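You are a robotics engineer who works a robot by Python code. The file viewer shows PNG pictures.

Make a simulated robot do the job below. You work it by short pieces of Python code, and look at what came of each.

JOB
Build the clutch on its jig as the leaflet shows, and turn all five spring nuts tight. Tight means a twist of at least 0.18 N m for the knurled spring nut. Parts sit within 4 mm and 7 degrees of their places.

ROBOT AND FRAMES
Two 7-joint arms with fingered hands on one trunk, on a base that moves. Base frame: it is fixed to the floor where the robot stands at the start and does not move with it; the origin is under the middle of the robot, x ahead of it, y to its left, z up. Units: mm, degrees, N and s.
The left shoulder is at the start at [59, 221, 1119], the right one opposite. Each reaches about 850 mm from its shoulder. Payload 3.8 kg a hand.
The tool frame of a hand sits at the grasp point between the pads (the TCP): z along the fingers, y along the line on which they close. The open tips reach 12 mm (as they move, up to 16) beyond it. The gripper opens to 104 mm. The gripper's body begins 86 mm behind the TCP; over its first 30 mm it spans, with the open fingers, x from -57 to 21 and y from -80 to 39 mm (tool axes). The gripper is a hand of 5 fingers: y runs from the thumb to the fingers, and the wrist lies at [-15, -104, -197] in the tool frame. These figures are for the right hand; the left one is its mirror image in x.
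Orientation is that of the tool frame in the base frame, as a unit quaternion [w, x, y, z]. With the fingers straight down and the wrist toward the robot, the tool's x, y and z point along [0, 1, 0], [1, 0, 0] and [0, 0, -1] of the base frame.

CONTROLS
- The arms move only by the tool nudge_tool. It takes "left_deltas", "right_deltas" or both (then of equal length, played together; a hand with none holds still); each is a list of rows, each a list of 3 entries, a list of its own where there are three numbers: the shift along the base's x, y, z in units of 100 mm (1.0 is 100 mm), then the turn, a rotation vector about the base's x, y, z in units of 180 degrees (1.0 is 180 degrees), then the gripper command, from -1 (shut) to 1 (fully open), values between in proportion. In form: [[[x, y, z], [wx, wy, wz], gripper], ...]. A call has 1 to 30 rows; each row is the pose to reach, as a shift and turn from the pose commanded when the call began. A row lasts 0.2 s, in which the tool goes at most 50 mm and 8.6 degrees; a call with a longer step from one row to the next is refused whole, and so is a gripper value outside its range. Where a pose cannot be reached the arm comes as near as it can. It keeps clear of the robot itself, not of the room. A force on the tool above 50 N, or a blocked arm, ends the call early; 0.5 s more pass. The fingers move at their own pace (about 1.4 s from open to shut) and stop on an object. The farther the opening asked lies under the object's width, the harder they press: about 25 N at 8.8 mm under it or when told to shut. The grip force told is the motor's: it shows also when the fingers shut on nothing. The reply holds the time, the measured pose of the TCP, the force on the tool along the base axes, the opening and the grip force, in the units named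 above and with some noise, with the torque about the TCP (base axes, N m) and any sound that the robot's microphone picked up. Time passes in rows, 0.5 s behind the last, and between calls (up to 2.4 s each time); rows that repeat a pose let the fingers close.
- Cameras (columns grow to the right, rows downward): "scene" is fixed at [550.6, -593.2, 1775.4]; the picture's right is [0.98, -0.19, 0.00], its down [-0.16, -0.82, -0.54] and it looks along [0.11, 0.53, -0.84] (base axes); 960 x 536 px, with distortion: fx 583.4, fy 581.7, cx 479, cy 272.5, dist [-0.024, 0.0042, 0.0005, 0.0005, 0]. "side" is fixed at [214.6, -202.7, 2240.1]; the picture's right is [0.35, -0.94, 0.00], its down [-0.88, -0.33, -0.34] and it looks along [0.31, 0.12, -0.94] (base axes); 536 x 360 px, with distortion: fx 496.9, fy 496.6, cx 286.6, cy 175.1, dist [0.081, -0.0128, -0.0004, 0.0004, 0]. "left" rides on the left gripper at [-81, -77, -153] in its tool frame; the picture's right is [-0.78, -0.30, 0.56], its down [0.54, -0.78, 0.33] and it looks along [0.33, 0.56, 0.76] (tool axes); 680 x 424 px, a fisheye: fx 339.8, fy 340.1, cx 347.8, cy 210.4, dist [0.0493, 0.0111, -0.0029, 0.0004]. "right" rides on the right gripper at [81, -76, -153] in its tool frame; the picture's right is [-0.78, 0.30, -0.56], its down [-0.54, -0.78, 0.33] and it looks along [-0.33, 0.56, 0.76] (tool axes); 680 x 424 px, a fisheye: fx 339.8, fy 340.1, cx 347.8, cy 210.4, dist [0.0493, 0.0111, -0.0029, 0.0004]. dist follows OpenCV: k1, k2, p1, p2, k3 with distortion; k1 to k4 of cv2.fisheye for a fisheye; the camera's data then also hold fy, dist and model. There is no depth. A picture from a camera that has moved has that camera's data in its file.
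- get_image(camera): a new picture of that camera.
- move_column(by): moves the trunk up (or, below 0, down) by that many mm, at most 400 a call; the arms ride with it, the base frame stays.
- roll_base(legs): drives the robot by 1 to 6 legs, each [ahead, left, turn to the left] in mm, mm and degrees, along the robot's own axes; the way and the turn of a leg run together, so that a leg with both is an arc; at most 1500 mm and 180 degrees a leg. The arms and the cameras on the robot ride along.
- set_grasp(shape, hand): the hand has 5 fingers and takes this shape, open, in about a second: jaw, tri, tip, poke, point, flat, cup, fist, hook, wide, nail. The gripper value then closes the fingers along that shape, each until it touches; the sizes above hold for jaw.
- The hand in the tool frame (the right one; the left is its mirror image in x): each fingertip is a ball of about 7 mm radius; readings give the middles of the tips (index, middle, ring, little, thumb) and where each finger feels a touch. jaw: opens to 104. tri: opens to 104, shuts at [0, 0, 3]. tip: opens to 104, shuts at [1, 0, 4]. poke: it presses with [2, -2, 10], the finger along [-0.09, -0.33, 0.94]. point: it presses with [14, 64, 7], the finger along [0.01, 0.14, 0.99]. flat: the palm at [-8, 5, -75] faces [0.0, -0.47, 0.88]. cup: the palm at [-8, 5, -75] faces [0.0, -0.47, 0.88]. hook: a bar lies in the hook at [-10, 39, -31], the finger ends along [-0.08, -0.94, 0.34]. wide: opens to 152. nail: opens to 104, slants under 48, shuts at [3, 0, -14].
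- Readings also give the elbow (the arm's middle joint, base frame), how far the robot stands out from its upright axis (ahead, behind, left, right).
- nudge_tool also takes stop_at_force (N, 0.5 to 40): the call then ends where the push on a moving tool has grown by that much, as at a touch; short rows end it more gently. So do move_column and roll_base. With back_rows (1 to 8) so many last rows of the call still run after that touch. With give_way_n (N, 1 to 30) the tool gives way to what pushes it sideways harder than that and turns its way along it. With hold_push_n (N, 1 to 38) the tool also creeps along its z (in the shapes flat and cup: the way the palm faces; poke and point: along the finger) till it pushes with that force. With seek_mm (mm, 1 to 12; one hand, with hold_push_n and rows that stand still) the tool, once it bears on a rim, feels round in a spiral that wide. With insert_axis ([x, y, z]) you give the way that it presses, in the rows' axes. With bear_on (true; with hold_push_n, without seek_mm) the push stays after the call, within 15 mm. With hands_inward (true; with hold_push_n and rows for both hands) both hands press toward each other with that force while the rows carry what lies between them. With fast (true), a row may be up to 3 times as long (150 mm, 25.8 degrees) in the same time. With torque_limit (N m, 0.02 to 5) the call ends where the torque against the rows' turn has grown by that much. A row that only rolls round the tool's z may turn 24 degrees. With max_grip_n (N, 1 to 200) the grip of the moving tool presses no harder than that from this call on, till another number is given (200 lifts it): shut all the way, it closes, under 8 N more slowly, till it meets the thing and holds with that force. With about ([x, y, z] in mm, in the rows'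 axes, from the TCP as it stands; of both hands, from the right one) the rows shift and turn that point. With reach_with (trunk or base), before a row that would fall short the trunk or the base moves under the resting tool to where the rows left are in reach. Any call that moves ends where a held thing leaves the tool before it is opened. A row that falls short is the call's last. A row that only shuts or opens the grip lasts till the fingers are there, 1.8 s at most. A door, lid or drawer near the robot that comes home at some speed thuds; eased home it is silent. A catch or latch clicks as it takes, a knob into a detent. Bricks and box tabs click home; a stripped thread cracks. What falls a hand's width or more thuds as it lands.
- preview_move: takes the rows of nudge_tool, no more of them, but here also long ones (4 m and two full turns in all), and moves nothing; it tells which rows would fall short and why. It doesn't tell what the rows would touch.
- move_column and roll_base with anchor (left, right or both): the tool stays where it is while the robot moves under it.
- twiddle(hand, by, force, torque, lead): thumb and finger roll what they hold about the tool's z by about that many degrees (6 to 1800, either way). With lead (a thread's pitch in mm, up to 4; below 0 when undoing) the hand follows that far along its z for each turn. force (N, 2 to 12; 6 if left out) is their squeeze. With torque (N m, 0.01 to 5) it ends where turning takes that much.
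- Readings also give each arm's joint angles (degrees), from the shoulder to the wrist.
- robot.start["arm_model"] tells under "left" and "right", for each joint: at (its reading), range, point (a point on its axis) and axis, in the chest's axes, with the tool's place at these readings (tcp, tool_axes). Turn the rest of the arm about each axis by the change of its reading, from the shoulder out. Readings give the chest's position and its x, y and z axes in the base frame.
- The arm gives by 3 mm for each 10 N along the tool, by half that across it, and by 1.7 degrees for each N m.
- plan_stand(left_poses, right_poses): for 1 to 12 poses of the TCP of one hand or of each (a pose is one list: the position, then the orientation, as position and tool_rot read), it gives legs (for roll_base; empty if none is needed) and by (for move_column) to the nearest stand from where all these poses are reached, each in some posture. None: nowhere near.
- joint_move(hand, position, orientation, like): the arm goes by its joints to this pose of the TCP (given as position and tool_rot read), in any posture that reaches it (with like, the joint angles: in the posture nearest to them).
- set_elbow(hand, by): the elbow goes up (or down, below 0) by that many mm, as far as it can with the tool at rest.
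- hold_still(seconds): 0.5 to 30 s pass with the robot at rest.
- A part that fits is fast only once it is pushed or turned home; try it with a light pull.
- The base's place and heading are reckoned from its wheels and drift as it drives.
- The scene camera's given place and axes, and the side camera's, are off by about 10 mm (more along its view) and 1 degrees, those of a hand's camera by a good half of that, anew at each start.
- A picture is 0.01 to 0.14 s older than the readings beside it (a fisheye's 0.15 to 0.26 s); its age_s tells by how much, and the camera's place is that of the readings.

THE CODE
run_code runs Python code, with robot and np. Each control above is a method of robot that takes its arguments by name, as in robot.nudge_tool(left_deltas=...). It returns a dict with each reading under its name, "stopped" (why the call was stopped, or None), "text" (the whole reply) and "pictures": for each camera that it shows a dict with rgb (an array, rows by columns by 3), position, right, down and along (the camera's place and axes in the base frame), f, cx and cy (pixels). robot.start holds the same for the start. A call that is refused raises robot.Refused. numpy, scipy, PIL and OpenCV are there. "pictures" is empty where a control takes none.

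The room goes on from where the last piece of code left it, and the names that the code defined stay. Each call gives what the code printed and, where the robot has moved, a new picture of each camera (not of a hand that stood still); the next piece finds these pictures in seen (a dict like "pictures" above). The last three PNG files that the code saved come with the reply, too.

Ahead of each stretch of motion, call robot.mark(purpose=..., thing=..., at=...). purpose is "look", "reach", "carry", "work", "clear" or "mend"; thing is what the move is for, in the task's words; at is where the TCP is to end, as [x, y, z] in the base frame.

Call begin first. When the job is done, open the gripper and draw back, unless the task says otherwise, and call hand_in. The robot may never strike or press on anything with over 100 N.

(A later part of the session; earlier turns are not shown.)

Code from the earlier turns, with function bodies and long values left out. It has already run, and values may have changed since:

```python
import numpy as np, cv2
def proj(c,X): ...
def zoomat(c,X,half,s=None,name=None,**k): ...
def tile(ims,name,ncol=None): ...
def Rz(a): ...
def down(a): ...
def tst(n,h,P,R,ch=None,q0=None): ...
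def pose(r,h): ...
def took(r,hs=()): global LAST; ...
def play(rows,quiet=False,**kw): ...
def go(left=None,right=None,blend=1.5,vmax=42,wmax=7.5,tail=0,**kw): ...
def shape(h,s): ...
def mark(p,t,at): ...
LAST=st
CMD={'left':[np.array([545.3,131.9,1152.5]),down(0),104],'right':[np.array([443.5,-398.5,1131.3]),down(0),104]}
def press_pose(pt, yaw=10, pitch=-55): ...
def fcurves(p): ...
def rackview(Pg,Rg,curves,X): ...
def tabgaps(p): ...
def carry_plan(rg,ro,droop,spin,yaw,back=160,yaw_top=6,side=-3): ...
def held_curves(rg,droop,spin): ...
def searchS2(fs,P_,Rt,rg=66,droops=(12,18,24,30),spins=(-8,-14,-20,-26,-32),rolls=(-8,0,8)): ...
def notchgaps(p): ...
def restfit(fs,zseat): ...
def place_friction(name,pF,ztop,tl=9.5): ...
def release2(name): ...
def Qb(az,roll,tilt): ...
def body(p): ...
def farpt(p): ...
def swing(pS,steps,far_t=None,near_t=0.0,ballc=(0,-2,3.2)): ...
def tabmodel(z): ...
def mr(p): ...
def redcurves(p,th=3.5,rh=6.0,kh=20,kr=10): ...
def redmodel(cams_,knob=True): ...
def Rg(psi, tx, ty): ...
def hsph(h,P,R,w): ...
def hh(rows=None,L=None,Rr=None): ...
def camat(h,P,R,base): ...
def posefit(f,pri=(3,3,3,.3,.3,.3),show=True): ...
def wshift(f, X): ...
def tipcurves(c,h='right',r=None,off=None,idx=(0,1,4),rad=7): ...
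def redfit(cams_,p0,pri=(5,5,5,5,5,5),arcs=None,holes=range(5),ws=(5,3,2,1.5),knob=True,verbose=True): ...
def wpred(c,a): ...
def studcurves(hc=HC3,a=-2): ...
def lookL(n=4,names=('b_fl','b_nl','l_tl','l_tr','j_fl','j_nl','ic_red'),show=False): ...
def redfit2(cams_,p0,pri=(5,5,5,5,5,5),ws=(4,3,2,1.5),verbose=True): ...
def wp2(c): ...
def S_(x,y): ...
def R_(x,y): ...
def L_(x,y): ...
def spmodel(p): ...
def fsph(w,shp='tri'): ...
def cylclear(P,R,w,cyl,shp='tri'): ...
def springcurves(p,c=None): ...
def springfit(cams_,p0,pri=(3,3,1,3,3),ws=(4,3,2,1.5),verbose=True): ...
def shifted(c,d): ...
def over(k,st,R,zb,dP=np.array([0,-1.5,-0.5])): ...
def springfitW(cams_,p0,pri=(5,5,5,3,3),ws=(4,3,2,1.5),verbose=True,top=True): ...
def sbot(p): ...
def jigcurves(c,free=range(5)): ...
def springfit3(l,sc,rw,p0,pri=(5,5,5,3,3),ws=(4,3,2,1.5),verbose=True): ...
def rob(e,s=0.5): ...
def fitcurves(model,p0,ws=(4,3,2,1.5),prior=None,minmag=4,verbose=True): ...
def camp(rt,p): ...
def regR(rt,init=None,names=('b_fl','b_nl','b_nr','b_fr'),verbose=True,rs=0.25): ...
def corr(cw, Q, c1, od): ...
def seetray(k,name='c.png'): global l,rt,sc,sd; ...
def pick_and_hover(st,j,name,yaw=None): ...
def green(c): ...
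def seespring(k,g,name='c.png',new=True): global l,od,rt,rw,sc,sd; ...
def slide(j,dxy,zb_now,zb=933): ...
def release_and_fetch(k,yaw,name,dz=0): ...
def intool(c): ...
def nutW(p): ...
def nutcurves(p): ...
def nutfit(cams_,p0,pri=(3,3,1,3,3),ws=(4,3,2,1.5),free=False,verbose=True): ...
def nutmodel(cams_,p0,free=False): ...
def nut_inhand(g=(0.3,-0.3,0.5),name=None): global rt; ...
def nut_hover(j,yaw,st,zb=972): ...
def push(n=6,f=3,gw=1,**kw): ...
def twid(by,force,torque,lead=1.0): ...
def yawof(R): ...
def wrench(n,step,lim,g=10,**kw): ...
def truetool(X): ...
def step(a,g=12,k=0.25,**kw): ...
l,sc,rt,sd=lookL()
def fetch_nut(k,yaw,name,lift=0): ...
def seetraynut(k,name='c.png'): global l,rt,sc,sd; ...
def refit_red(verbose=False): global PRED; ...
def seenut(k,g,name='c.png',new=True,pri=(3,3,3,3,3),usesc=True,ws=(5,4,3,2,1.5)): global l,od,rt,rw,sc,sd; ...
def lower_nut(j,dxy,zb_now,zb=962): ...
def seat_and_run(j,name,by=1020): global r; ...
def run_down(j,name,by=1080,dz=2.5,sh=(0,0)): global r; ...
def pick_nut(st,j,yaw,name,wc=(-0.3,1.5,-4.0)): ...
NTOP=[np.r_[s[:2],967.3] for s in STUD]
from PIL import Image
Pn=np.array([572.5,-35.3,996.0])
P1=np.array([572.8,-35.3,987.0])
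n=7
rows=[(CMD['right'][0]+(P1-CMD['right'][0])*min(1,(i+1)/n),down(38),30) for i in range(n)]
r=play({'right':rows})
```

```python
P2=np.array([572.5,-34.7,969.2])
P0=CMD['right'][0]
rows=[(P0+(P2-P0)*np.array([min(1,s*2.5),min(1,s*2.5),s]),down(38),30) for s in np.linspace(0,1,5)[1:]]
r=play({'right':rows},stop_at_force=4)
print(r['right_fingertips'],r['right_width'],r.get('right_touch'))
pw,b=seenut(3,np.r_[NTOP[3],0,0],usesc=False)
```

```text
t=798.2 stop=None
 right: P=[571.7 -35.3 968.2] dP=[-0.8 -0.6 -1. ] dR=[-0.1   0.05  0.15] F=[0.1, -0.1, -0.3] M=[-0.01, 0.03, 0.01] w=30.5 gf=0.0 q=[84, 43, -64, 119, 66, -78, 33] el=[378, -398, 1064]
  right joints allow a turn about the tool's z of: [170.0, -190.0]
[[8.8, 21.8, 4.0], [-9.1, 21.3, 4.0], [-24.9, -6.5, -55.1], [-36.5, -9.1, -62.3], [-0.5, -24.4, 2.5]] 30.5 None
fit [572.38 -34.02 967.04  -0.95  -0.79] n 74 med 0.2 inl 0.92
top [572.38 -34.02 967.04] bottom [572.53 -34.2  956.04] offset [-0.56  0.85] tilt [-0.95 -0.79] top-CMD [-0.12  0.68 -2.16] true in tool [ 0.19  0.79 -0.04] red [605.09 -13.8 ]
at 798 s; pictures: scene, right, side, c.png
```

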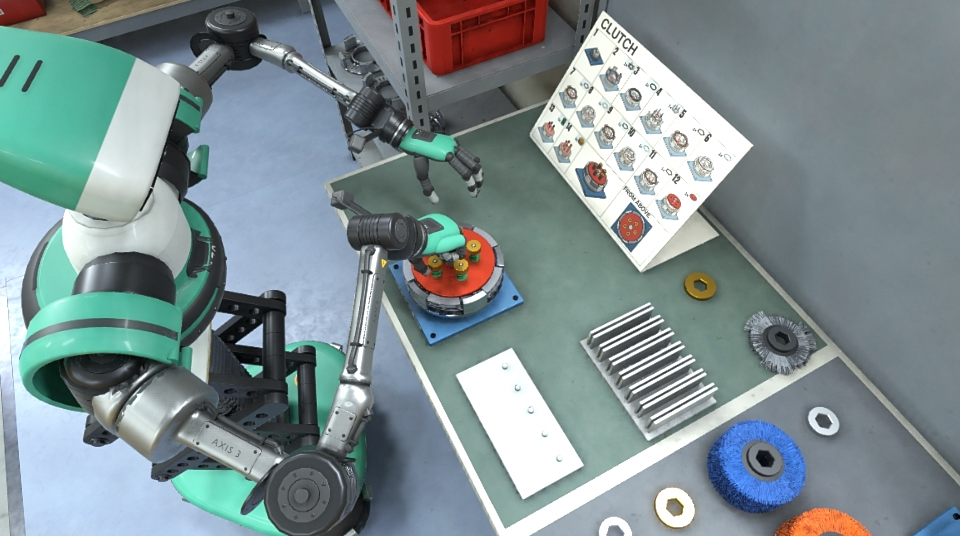

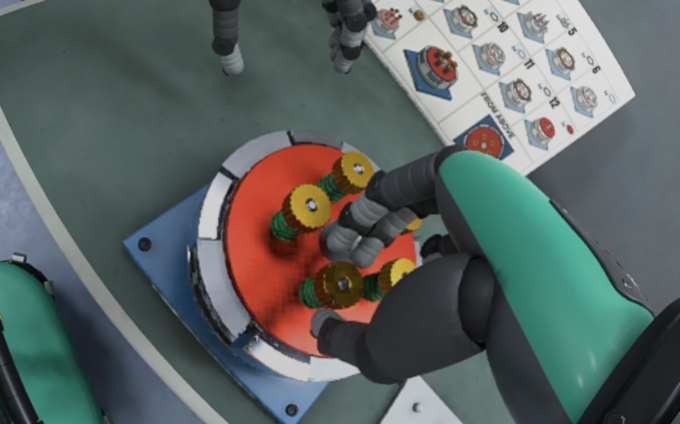

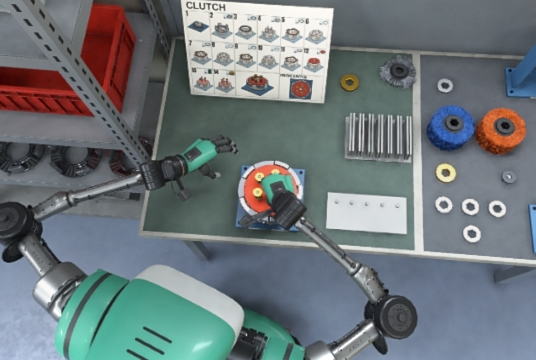

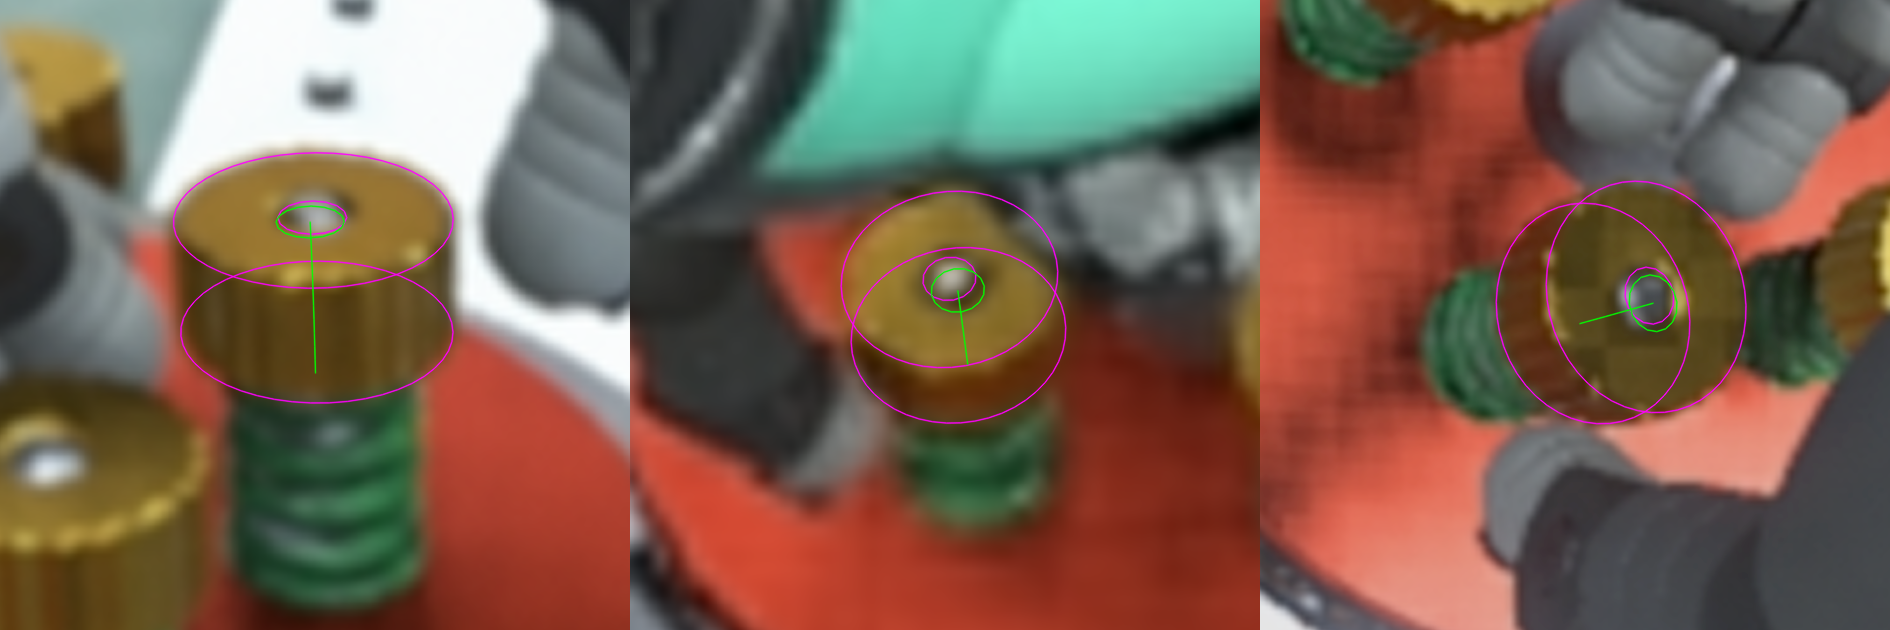

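```python
L_before={3:l}
mark('work','spring nut: turn tight',[572.5,-34.7,968.2])
P3=np.array([572.5,-34.7,968.2])
r=play({'right':[(P3,down(38),22),(P3,down(38),10),(P3,down(38),10),(P3,down(38),10)]},max_grip_n=24)
print(r['text'])
l,sc,rt,sd=lookL(); rw,od=regR(rt,[0,1,-1],verbose=False)
tile([zoomat(l,NTOP[3]-[0,0,6],45,s=7),zoomat(sc,NTOP[3]-[0,0,6],21,s=15),zoomat(rw,NTOP[3]-[0,0,6],63,s=5,gamma=0.8)],'c.png')
```

```text
t=799.7 stop=None
 right: P=[571.9 -34.6 967.2] dP=[-0.6  0.1 -1. ] dR=[-0.05 -0.1   0.15] F=[0.4, -0.5, 0.0] M=[-0.03, 0.01, 0.02] w=16.6 gf=16.8 q=[83, 43, -64, 119, 66, -77, 33] el=[382, -399, 1063]
  left_mean force: [-0.04, -0.19, -0.16]
  right_mean force: [0.37, -0.27, 0.15]
  right_touch: [[7.0, 10.9, 4.1], [-7.4, 11.0, 4.1], None, None, [0.2, -12.1, 3.2]]
  right joints allow a turn about the tool's z of: [170.0, -190.0]
clock: 799.7
left_position: [631.6, 130.2, 942.7]
left_tool_rot: [0.255, 0.811, 0.526, -0.003]
left_force: [1.1, 1.0, 0.3]
left_mean force: [-0.04, -0.19, -0.16]
left_moment: [0.01, -0.01, 0.03]
left_width: 70.0
left_grasp_force: 0.0
left_shape: wide
left_fingertips: [[-6.1, 41.6, 3.8], [10.7, 42.3, 3.8], [28.0, 43.6, 0.4], [43.3, 43.8, -13.6], [0.5, -43.5, 2.6]]
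left_joint angles: [84.4, 72.0, -82.2, 122.2, 53.3, -26.8, 50.5]
left_elbow: [264.1, 491.8, 1089.2]
right_position: [571.9, -34.6, 967.2]
right_tool_rot: [0.001, 0.437, 0.899, 0.0]
right_force: [0.4, -0.5, 0.0]
right_mean force: [0.37, -0.27, 0.15]
right_moment: [-0.03, 0.01, 0.02]
right_width: 16.6
right_grasp_force: 16.8
right_shape: tri
right_fingertips: [[8.9, 14.5, 4.3], [-9.3, 15.2, 3.8], [-24.5, -6.6, -59.7], [-34.7, -7.7, -65.9], [0.6, -16.3, 3.6]]
right_touch: [[7.0, 10.9, 4.1], [-7.4, 11.0, 4.1], -, -, [0.2, -12.1, 3.2]]
right_joint angles: [83.4, 42.9, -64.1, 118.7, 65.6, -77.2, 33.2]
right_elbow: [382.0, -399.2, 1062.8]
right joints allow a turn about the tool's z of: [170.0, -190.0]
trunk travel left (down, up): [-199.0, 258.0]
robot x, y, heading: [91.3, -2.6, 0.2]
stands out: [606.0, 360.0, 558.0, 471.0]
chest position: [111.4, 1.4, 1123.7]
chest axes: [[0.9847, 0.0017, -0.174], [-0.0017, 1.0, 0.0], [0.174, 0.0003, 0.9847]]
at 800 s; pictures: scene, right, side, c.png
```

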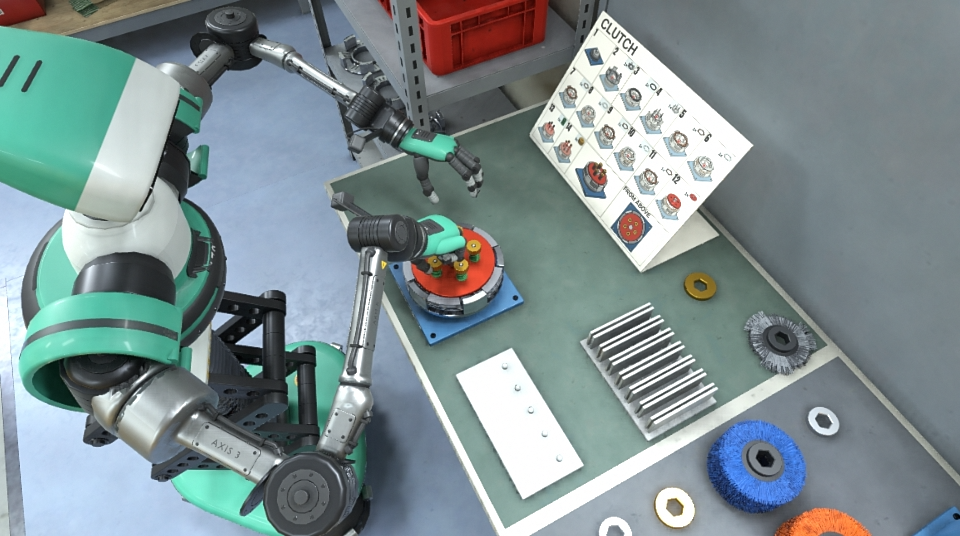

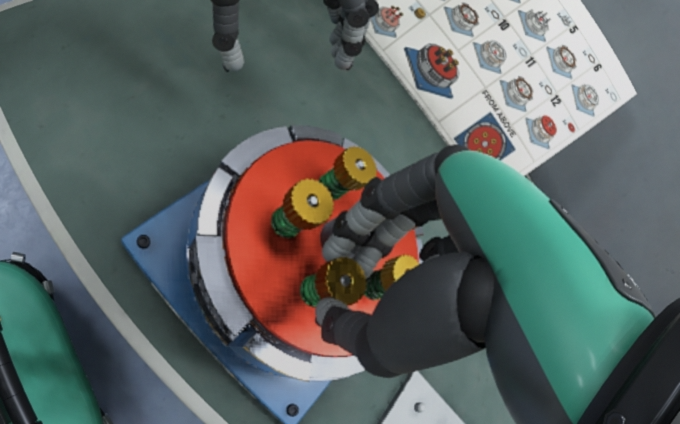

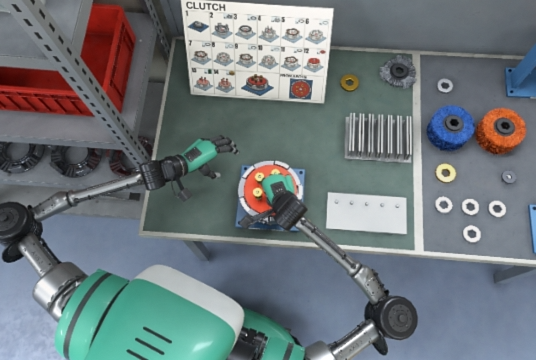

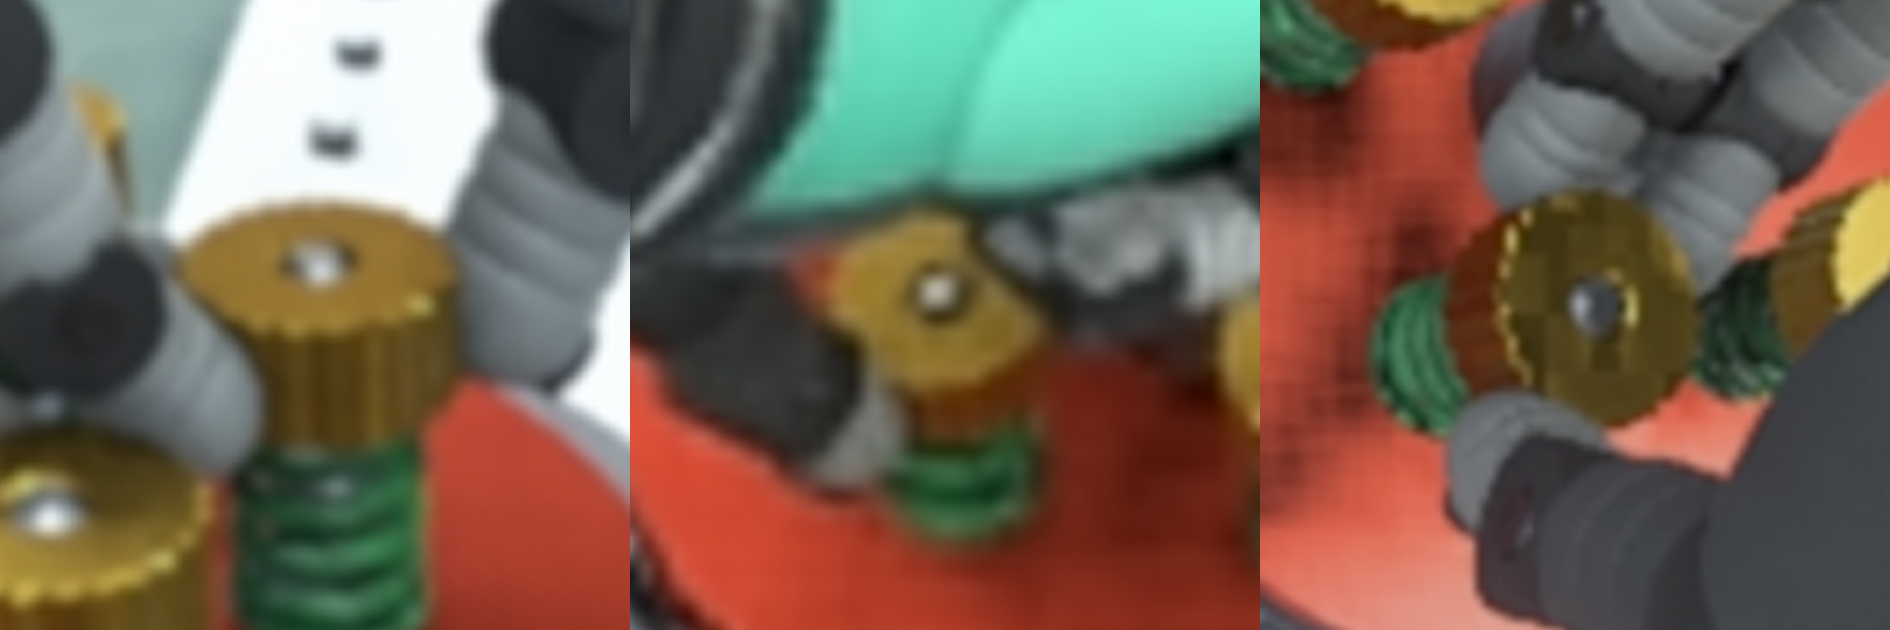

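```python
def show(r):
    R=pose(r,'right')[1]
    print('yaw %.1f'%yawof(R),'M',r['right_moment'],'Ftool',(R.T@np.array(r['right_force'])).round(1),'gf',r['right_grasp_force'],'w',r['right_width'],'\n tips',[r['right_fingertips'][i] for i in (0,1,4)],'\n touch',[t for t in (r.get('right_touch') or []) if t],'\n stop',r['stopped'],[x for x in r['text'].split('\n') if 'sound' in x or 'hear' in x])
def turn(n,st,lim,g=7,**kw):
    P0,R0=CMD['right'][:2]
    r=play({'right':[(P0,Rz(-st*(i+1))@R0,g) for i in range(n)]},quiet=True,torque_limit=lim,**kw); show(r); print('CMD',CMD['right'][0],yawof(CMD['right'][1])); return r
def pics(k,name='c.png'):
    global l,sc,rt,sd,rw,od
    l,sc,rt,sd=lookL(); rw,od=regR(rt,[0,1,-1],verbose=False)
    tile([zoomat(l,NTOP[k]-[0,0,6],45,s=7),zoomat(sc,NTOP[k]-[0,0,6],21,s=15),zoomat(rw,NTOP[k]-[0,0,6],63,s=5,gamma=0.8)],name)
rt0=rt; l0=l
r=turn(8,2,0.2)
pics(3)
```

```text
yaw 22.4 M [-0.02, 0.02, 0.14] Ftool [-0.8 -0.8  0.1] gf 23.0 w 15.1 
 tips [[8.9, 13.9, 3.4], [-7.1, 15.9, 4.6], [-0.7, -16.8, 2.7]] 
 touch [[7.2, 11.1, 4.4], [-6.0, 11.2, 3.9], [-1.5, -12.5, 2.9]] 
 stop None []
CMD [572.5 -34.7 968.2] 22.000000000000007
at 802 s; pictures: scene, right, side, c.png
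```

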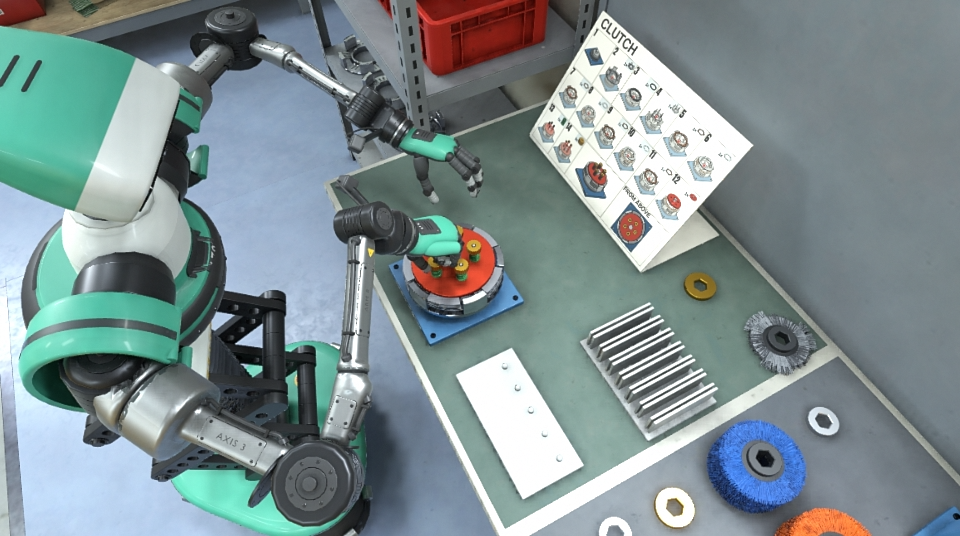

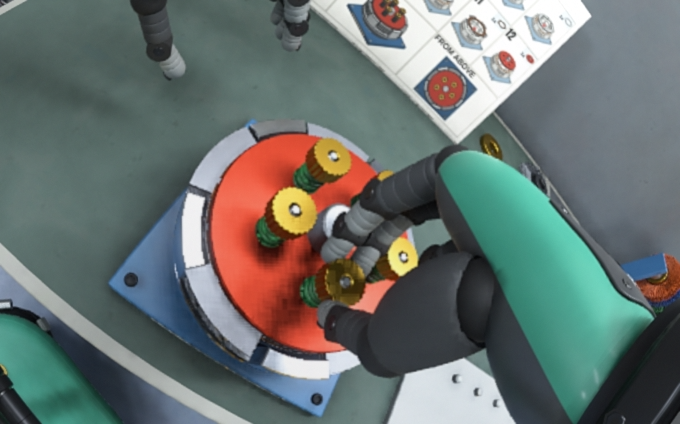

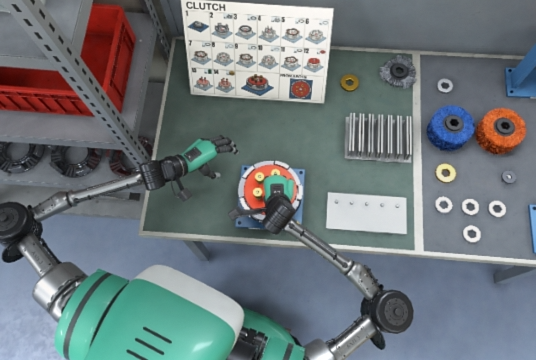

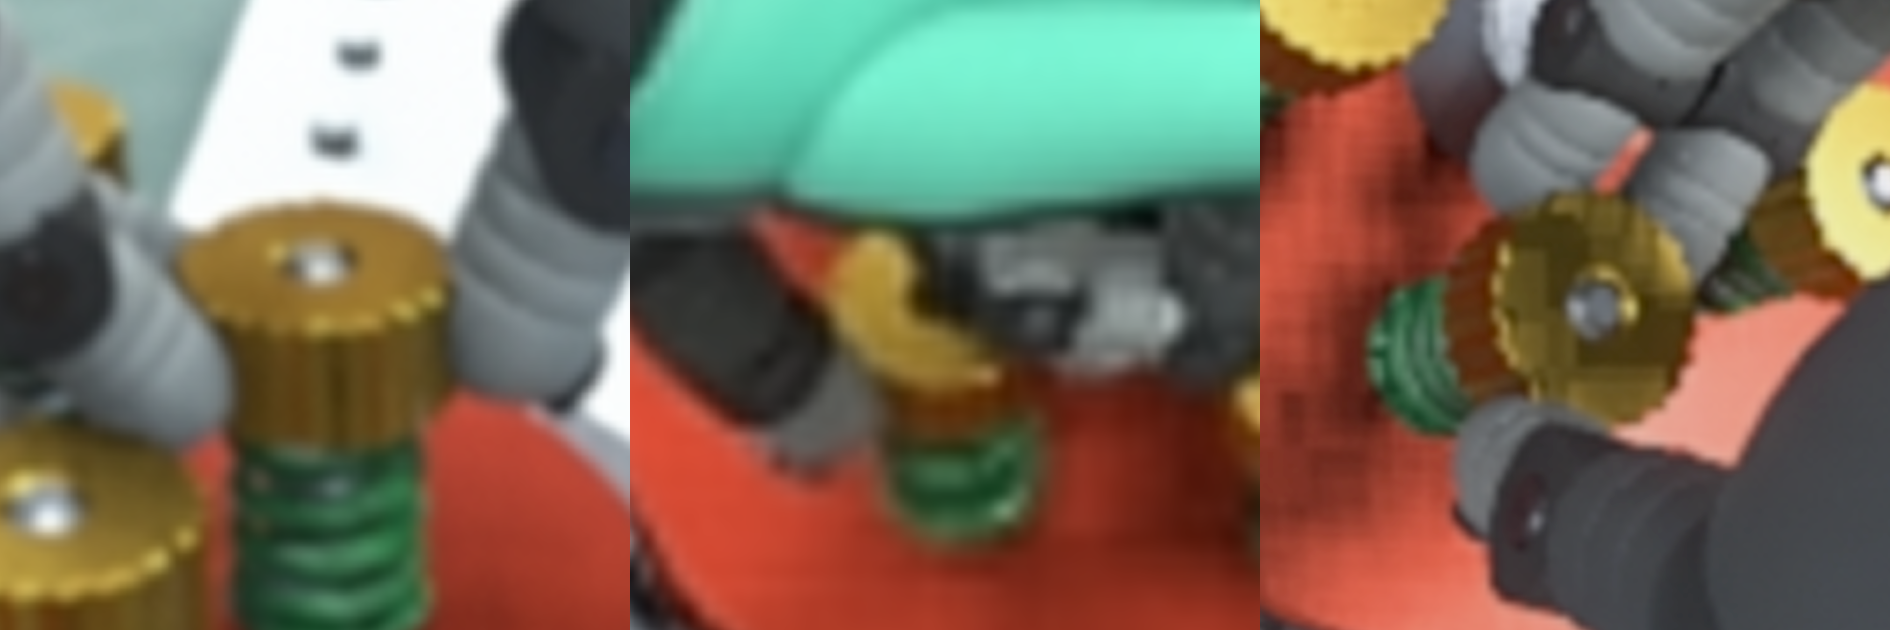

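```python
def others(k): return [(NTOP[j],12.2) for j in range(5) if j!=k]+[(np.array([605.0,-13.8,951.0]),13.4)]
for k in range(5):
    print('stud',k)
    print(' yaw   ',*['%5d'%y for y in range(-40,131,10)])
    for w in (30,17):
        print(' w',w,'  ',*['%5.1f'%cylclear(NTOP[k]-[0,0,1.5],down(y),w,others(k)) for y in range(-40,131,10)])
def topview(c,k,z=None,R=13.5,s=20):
    X=NTOP[k]; g=np.linspace(-R,R,int(2*R*s)); U,V=np.meshgrid(g,-g)
    P=np.c_[X[0]+U.ravel(),X[1]+V.ravel(),np.full(U.size,967.1)]
    uv=proj(c,P).reshape(U.shape+(2,)).astype(np.float32)
    import cv2
    return cv2.remap(np.ascontiguousarray(c['rgb']).astype(np.float32),uv[...,0],uv[...,1],cv2.INTER_CUBIC).clip(0,255).astype(np.uint8)
rw0,_=regR(rt0,[0,1,-1],verbose=False)
a=topview(rw0,3); b_=topview(rw,3)
Image.fromarray((np.hstack([a,b_]).astype(float)*1.7).clip(0,255).astype(np.uint8)).save('t.png')
```

```text
stud 0
 yaw      -40   -30   -20   -10     0    10    20    30    40    50    60    70    80    90   100   110   120   130
 w 30      1.9   4.4   2.1   1.8   1.8   1.8   2.8   3.4   1.1   0.2   0.6   2.3   2.5  -1.8  -4.6  -5.0  -3.0  -3.6
 w 17      6.7   7.1   5.1   4.0   3.7   4.4   5.9   7.7   6.2   5.5   5.8   7.0   4.2   1.8   0.7   1.2   2.7   2.4
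stud 1
 yaw      -40   -30   -20   -10     0    10    20    30    40    50    60    70    80    90   100   110   120   130
 w 30     -5.1  -4.2  -1.1   3.4   1.9   0.4   0.3   1.5   4.0   2.6   1.8   1.8   1.8   2.4   4.0   1.5   0.3   0.4
 w 17      0.9   0.8   2.2   4.8   6.7   5.7   5.6   6.4   8.0   5.8   4.4   3.9   4.3   5.6   7.7   6.4   5.6   5.7
stud 2
 yaw      -40   -30   -20   -10     0    10    20    30    40    50    60    70    80    90   100   110   120   130
 w 30      4.4   3.4  -1.1  -4.2  -5.1  -3.6  -3.0  -5.0  -4.6  -1.8   2.5   2.3   0.6   0.2   1.1   3.4   3.2   1.8
 w 17      6.9   4.8   2.2   0.8   0.9   2.4   2.7   1.2   0.7   1.8   4.2   7.0   5.8   5.5   6.2   7.7   6.5   4.9
stud 3
 yaw      -40   -30   -20   -10     0    10    20    30    40    50    60    70    80    90   100   110   120   130
 w 30     -5.0  -4.5  -1.6  -4.5  -5.0  -3.2   0.6   4.3   4.0  -0.2  -3.7  -5.1  -4.1  -2.4  -4.8  -4.8  -2.5   1.5
 w 17      0.7   1.7   3.4   1.7   0.7   1.2   3.1   6.2   5.5   2.7   1.0   0.8   2.1   3.0   1.4   0.7   1.5   3.7
stud 4
 yaw      -40   -30   -20   -10     0    10    20    30    40    50    60    70    80    90   100   110   120   130
 w 30      2.8   0.8   0.2   0.8   2.8   1.5  -2.5  -4.8  -4.8  -2.4  -4.1  -5.1  -3.7  -0.2   4.0   4.0   0.6  -3.2
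 w 17      7.3   6.0   5.5   6.0   6.9   3.7   1.5   0.7   1.4   3.0   2.1   0.8   1.0   2.7   5.5   6.2   3.1   1.2
at 802 s; pictures: t.png
```

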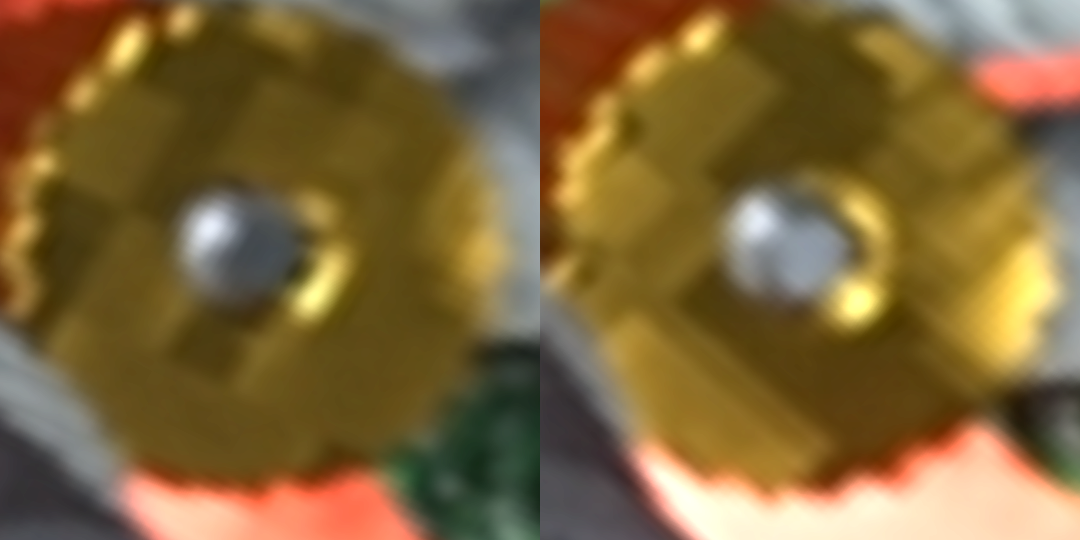

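```python
r=turn(6,2,0.11)
pics(3)
```

```text
t=804.1 stop=stopped in row 6 (right hand): the torque grew by the amount asked; the commanded pose is now the measured one
 right: P=[571.4 -34.1 967.5] dP=[-1.1  0.6 -0.7] dR=[-0.15 -0.18  2.09] F=[2.3, -0.1, 0.1] M=[0.01, -0.07, 0.21] w=15.0 gf=23.1 q=[86, 37, -68, 121, 53, -92, 63] el=[397, -375, 1069]
  right_touch: [[7.1, 10.9, 3.7], [-6.3, 11.9, 4.1], None, None, [0.1, -12.5, 2.5]]
  right joints allow a turn about the tool's z of: [140.0, -210.0]
  stopped in row 6 (right hand): the torque grew by the amount asked; the commanded pose is now the measured one
yaw 12.1 M [0.01, -0.07, 0.21] Ftool [-0.6  2.2 -0.1] gf 23.1 w 15.0 
 tips [[10.2, 14.1, 4.4], [-8.0, 16.4, 3.9], [-0.3, -17.6, 3.2]] 
 touch [[7.1, 10.9, 3.7], [-6.3, 11.9, 4.1], [0.1, -12.5, 2.5]] 
 stop stopped in row 6 (right hand): the torque grew by the amount asked; the commanded pose is now the measured one []
CMD [571.4 -34.1 967.5] 12.0903032946307
at 804 s; pictures: scene, right, side, c.png
```

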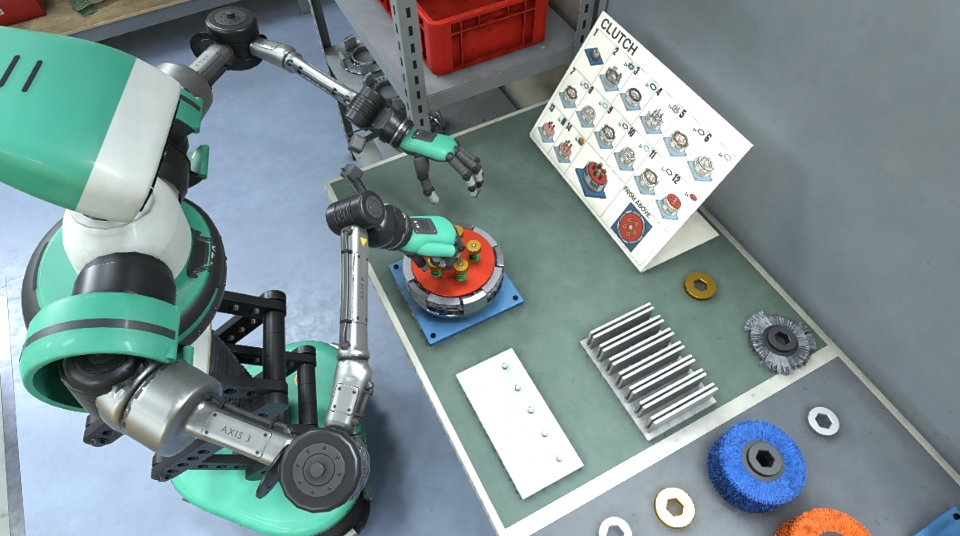

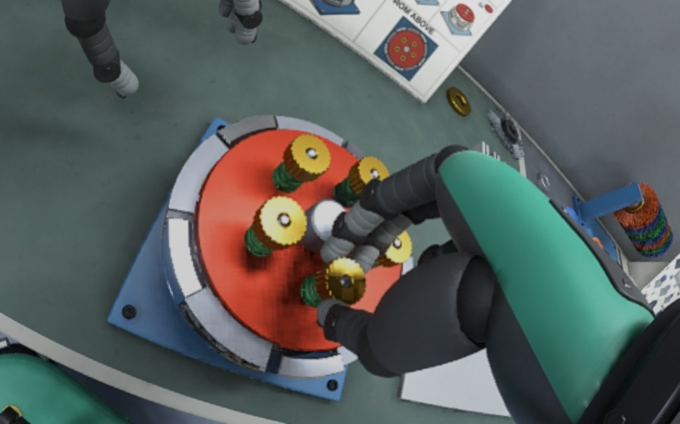

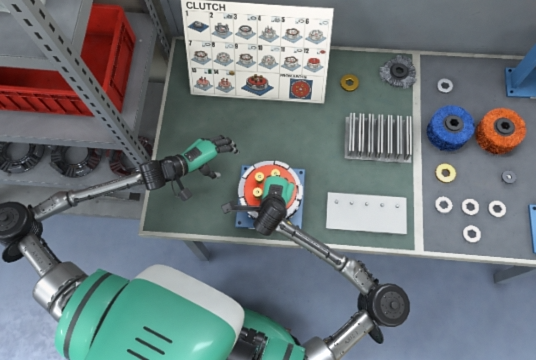

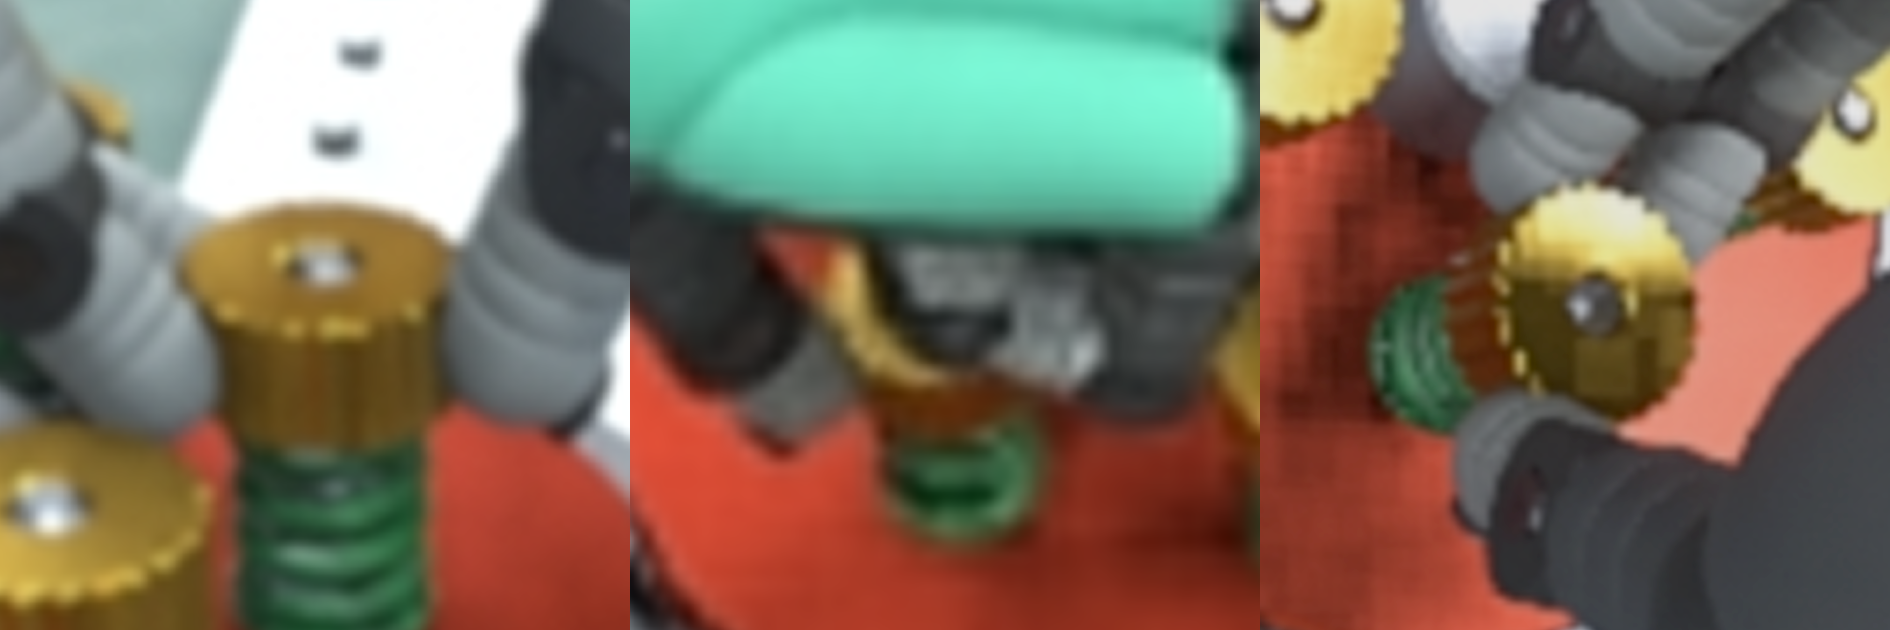

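```python
g=robot.get_image(camera='side'); print([k for k in g.keys()])
ms=[]
for i in range(3):
    r=robot.hold_still(seconds=0.5); ms.append(r['right_moment']); 
took(r); print(ms, r['right_mean force'] if 'right_mean force' in r else r.keys()); show(r)
```

```text
['stopped', 'text', 'taken', 'pictures']
[[-0.02, -0.07, 0.3], [0.0, -0.07, 0.12], [-0.01, -0.05, 0.13]] [2.76, 3.18, -0.45]
yaw 12.1 M [-0.01, -0.05, 0.13] Ftool [3.7 3.6 0.3] gf 24.3 w 15.7 
 tips [[7.9, 13.1, 3.6], [-9.8, 15.4, 4.1], [8.9, -13.1, 1.9]] 
 touch [[5.9, 8.7, 3.4], [-8.2, 10.7, 3.6], [5.9, -8.4, 2.5]] 
 stop None []
at 806 s; pictures: scene, side
```

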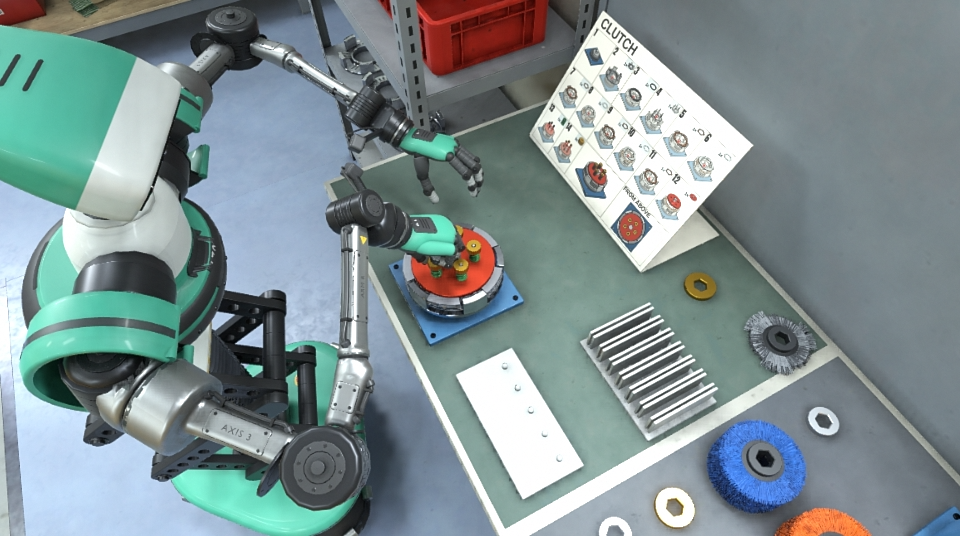

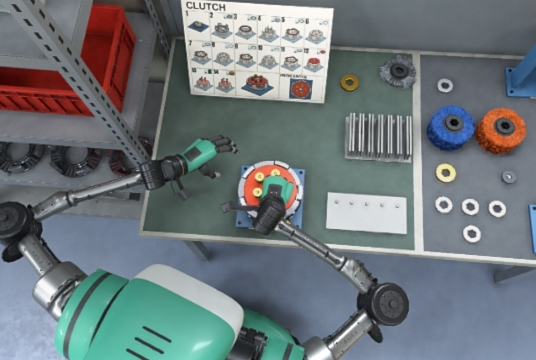

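```python
P0,R0=CMD['right'][:2]
mark('clear','spring nut',[572.5,-34.7,987])
Pc=np.array([572.3,-34.5,968.0])
r=play({'right':[(P0,R0,21),(Pc,down(18),24),(Pc,down(24),28)]},quiet=True); show(r)
pics(3)
```

```text
yaw 23.7 M [-0.03, -0.02, 0.0] Ftool [ 0.2  0.6 -0.6] gf 0.0 w 28.5 
 tips [[9.1, 20.3, 3.8], [-8.8, 21.8, 2.7], [1.3, -21.9, 4.1]] 
 touch [] 
 stop None []
at 808 s; pictures: scene, right, side, c.png
```

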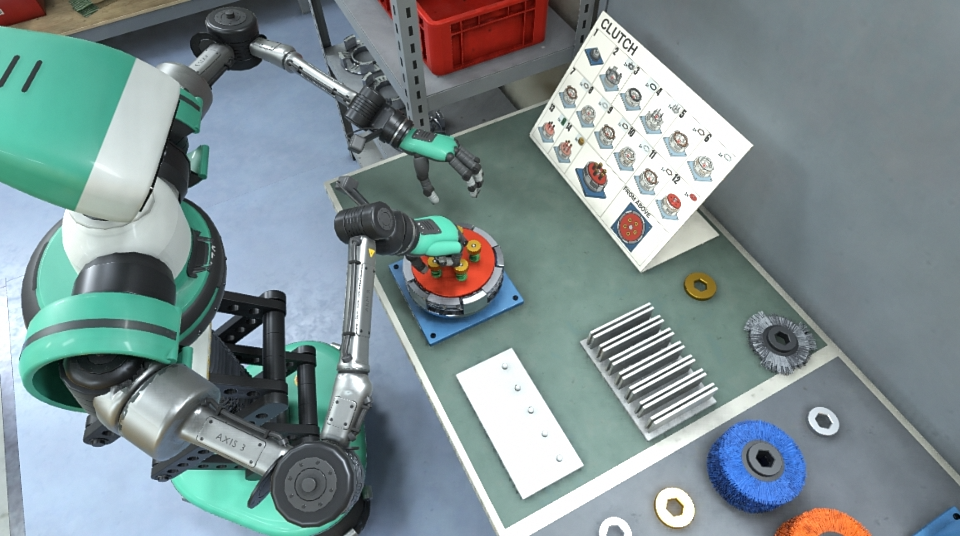

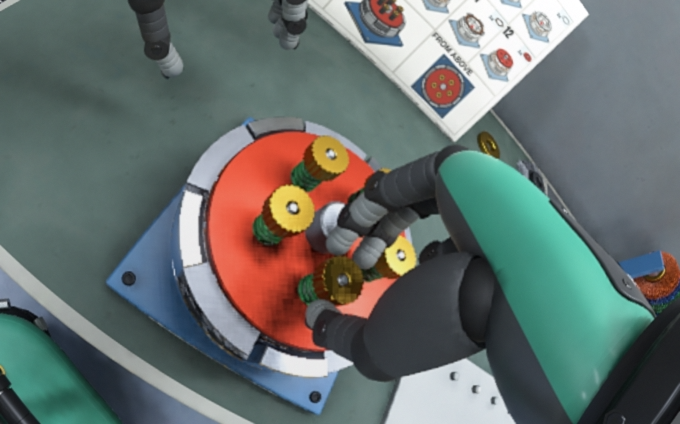

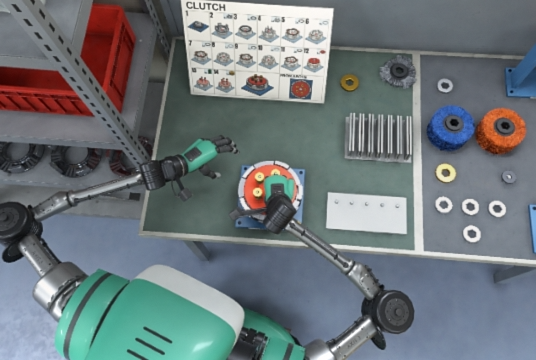

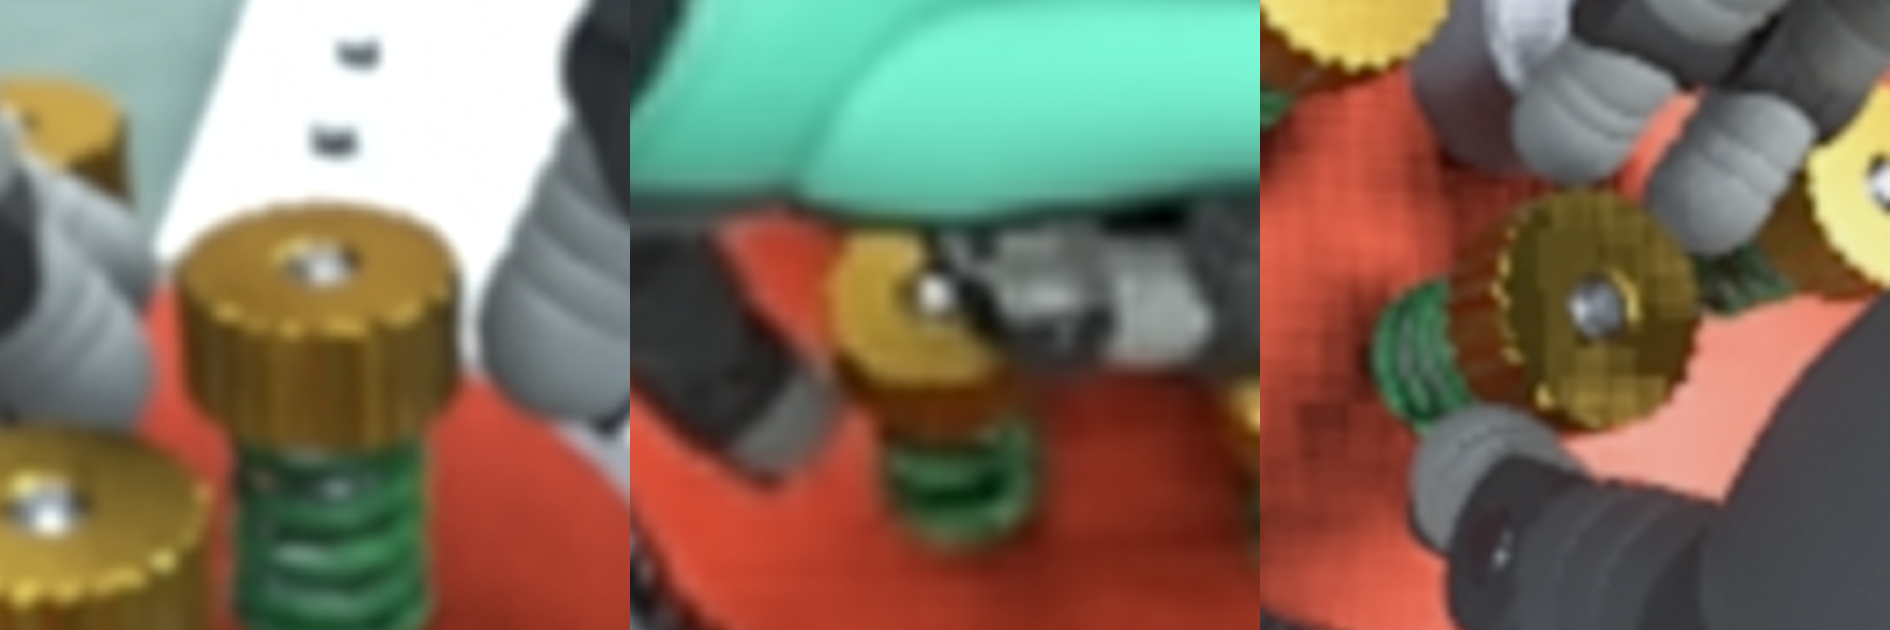

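```python
def hover(k,yaw,off=(-0.3,-0.4)):
    P0,R0=CMD['right'][:2]
    Ph=np.r_[NTOP[k][:2]+np.array(off),987.0]
    mark('reach','next spring nut',list(np.r_[Ph[:2],968.2].round(1)))
    y0=yawof(R0)
    r=go(right=[(np.r_[P0[:2],988.0],R0,29,22),(np.r_[(P0[:2]+Ph[:2])/2,995.0],down((y0+yaw)/2),30,35),(Ph,down(yaw),30,30)],blend=1.0)
    show(r)
    return seenut(k,np.r_[NTOP[k],0,0],usesc=False)
print(hh(Rr=[np.r_[NTOP[0][:2],968],down(30),30]),hh(Rr=[np.r_[NTOP[0][:2],968],down(-5),30]))
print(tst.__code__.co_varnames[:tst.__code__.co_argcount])
pw,b=hover(0,30)
```

```text
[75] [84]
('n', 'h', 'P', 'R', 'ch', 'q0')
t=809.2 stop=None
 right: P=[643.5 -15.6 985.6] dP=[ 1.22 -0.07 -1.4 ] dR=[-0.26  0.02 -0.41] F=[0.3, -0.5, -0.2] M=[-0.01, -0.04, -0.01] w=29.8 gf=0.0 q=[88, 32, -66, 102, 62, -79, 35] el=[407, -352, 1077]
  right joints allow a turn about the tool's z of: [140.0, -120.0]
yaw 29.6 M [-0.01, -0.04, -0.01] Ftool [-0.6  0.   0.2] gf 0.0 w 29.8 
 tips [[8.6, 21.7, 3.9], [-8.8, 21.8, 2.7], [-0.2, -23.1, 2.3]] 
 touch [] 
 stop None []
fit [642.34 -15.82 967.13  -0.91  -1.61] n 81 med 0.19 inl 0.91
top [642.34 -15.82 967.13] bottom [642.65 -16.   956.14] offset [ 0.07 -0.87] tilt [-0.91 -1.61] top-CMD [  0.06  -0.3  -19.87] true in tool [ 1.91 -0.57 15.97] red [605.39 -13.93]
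at 809 s; pictures: scene, right, side, c.png
```

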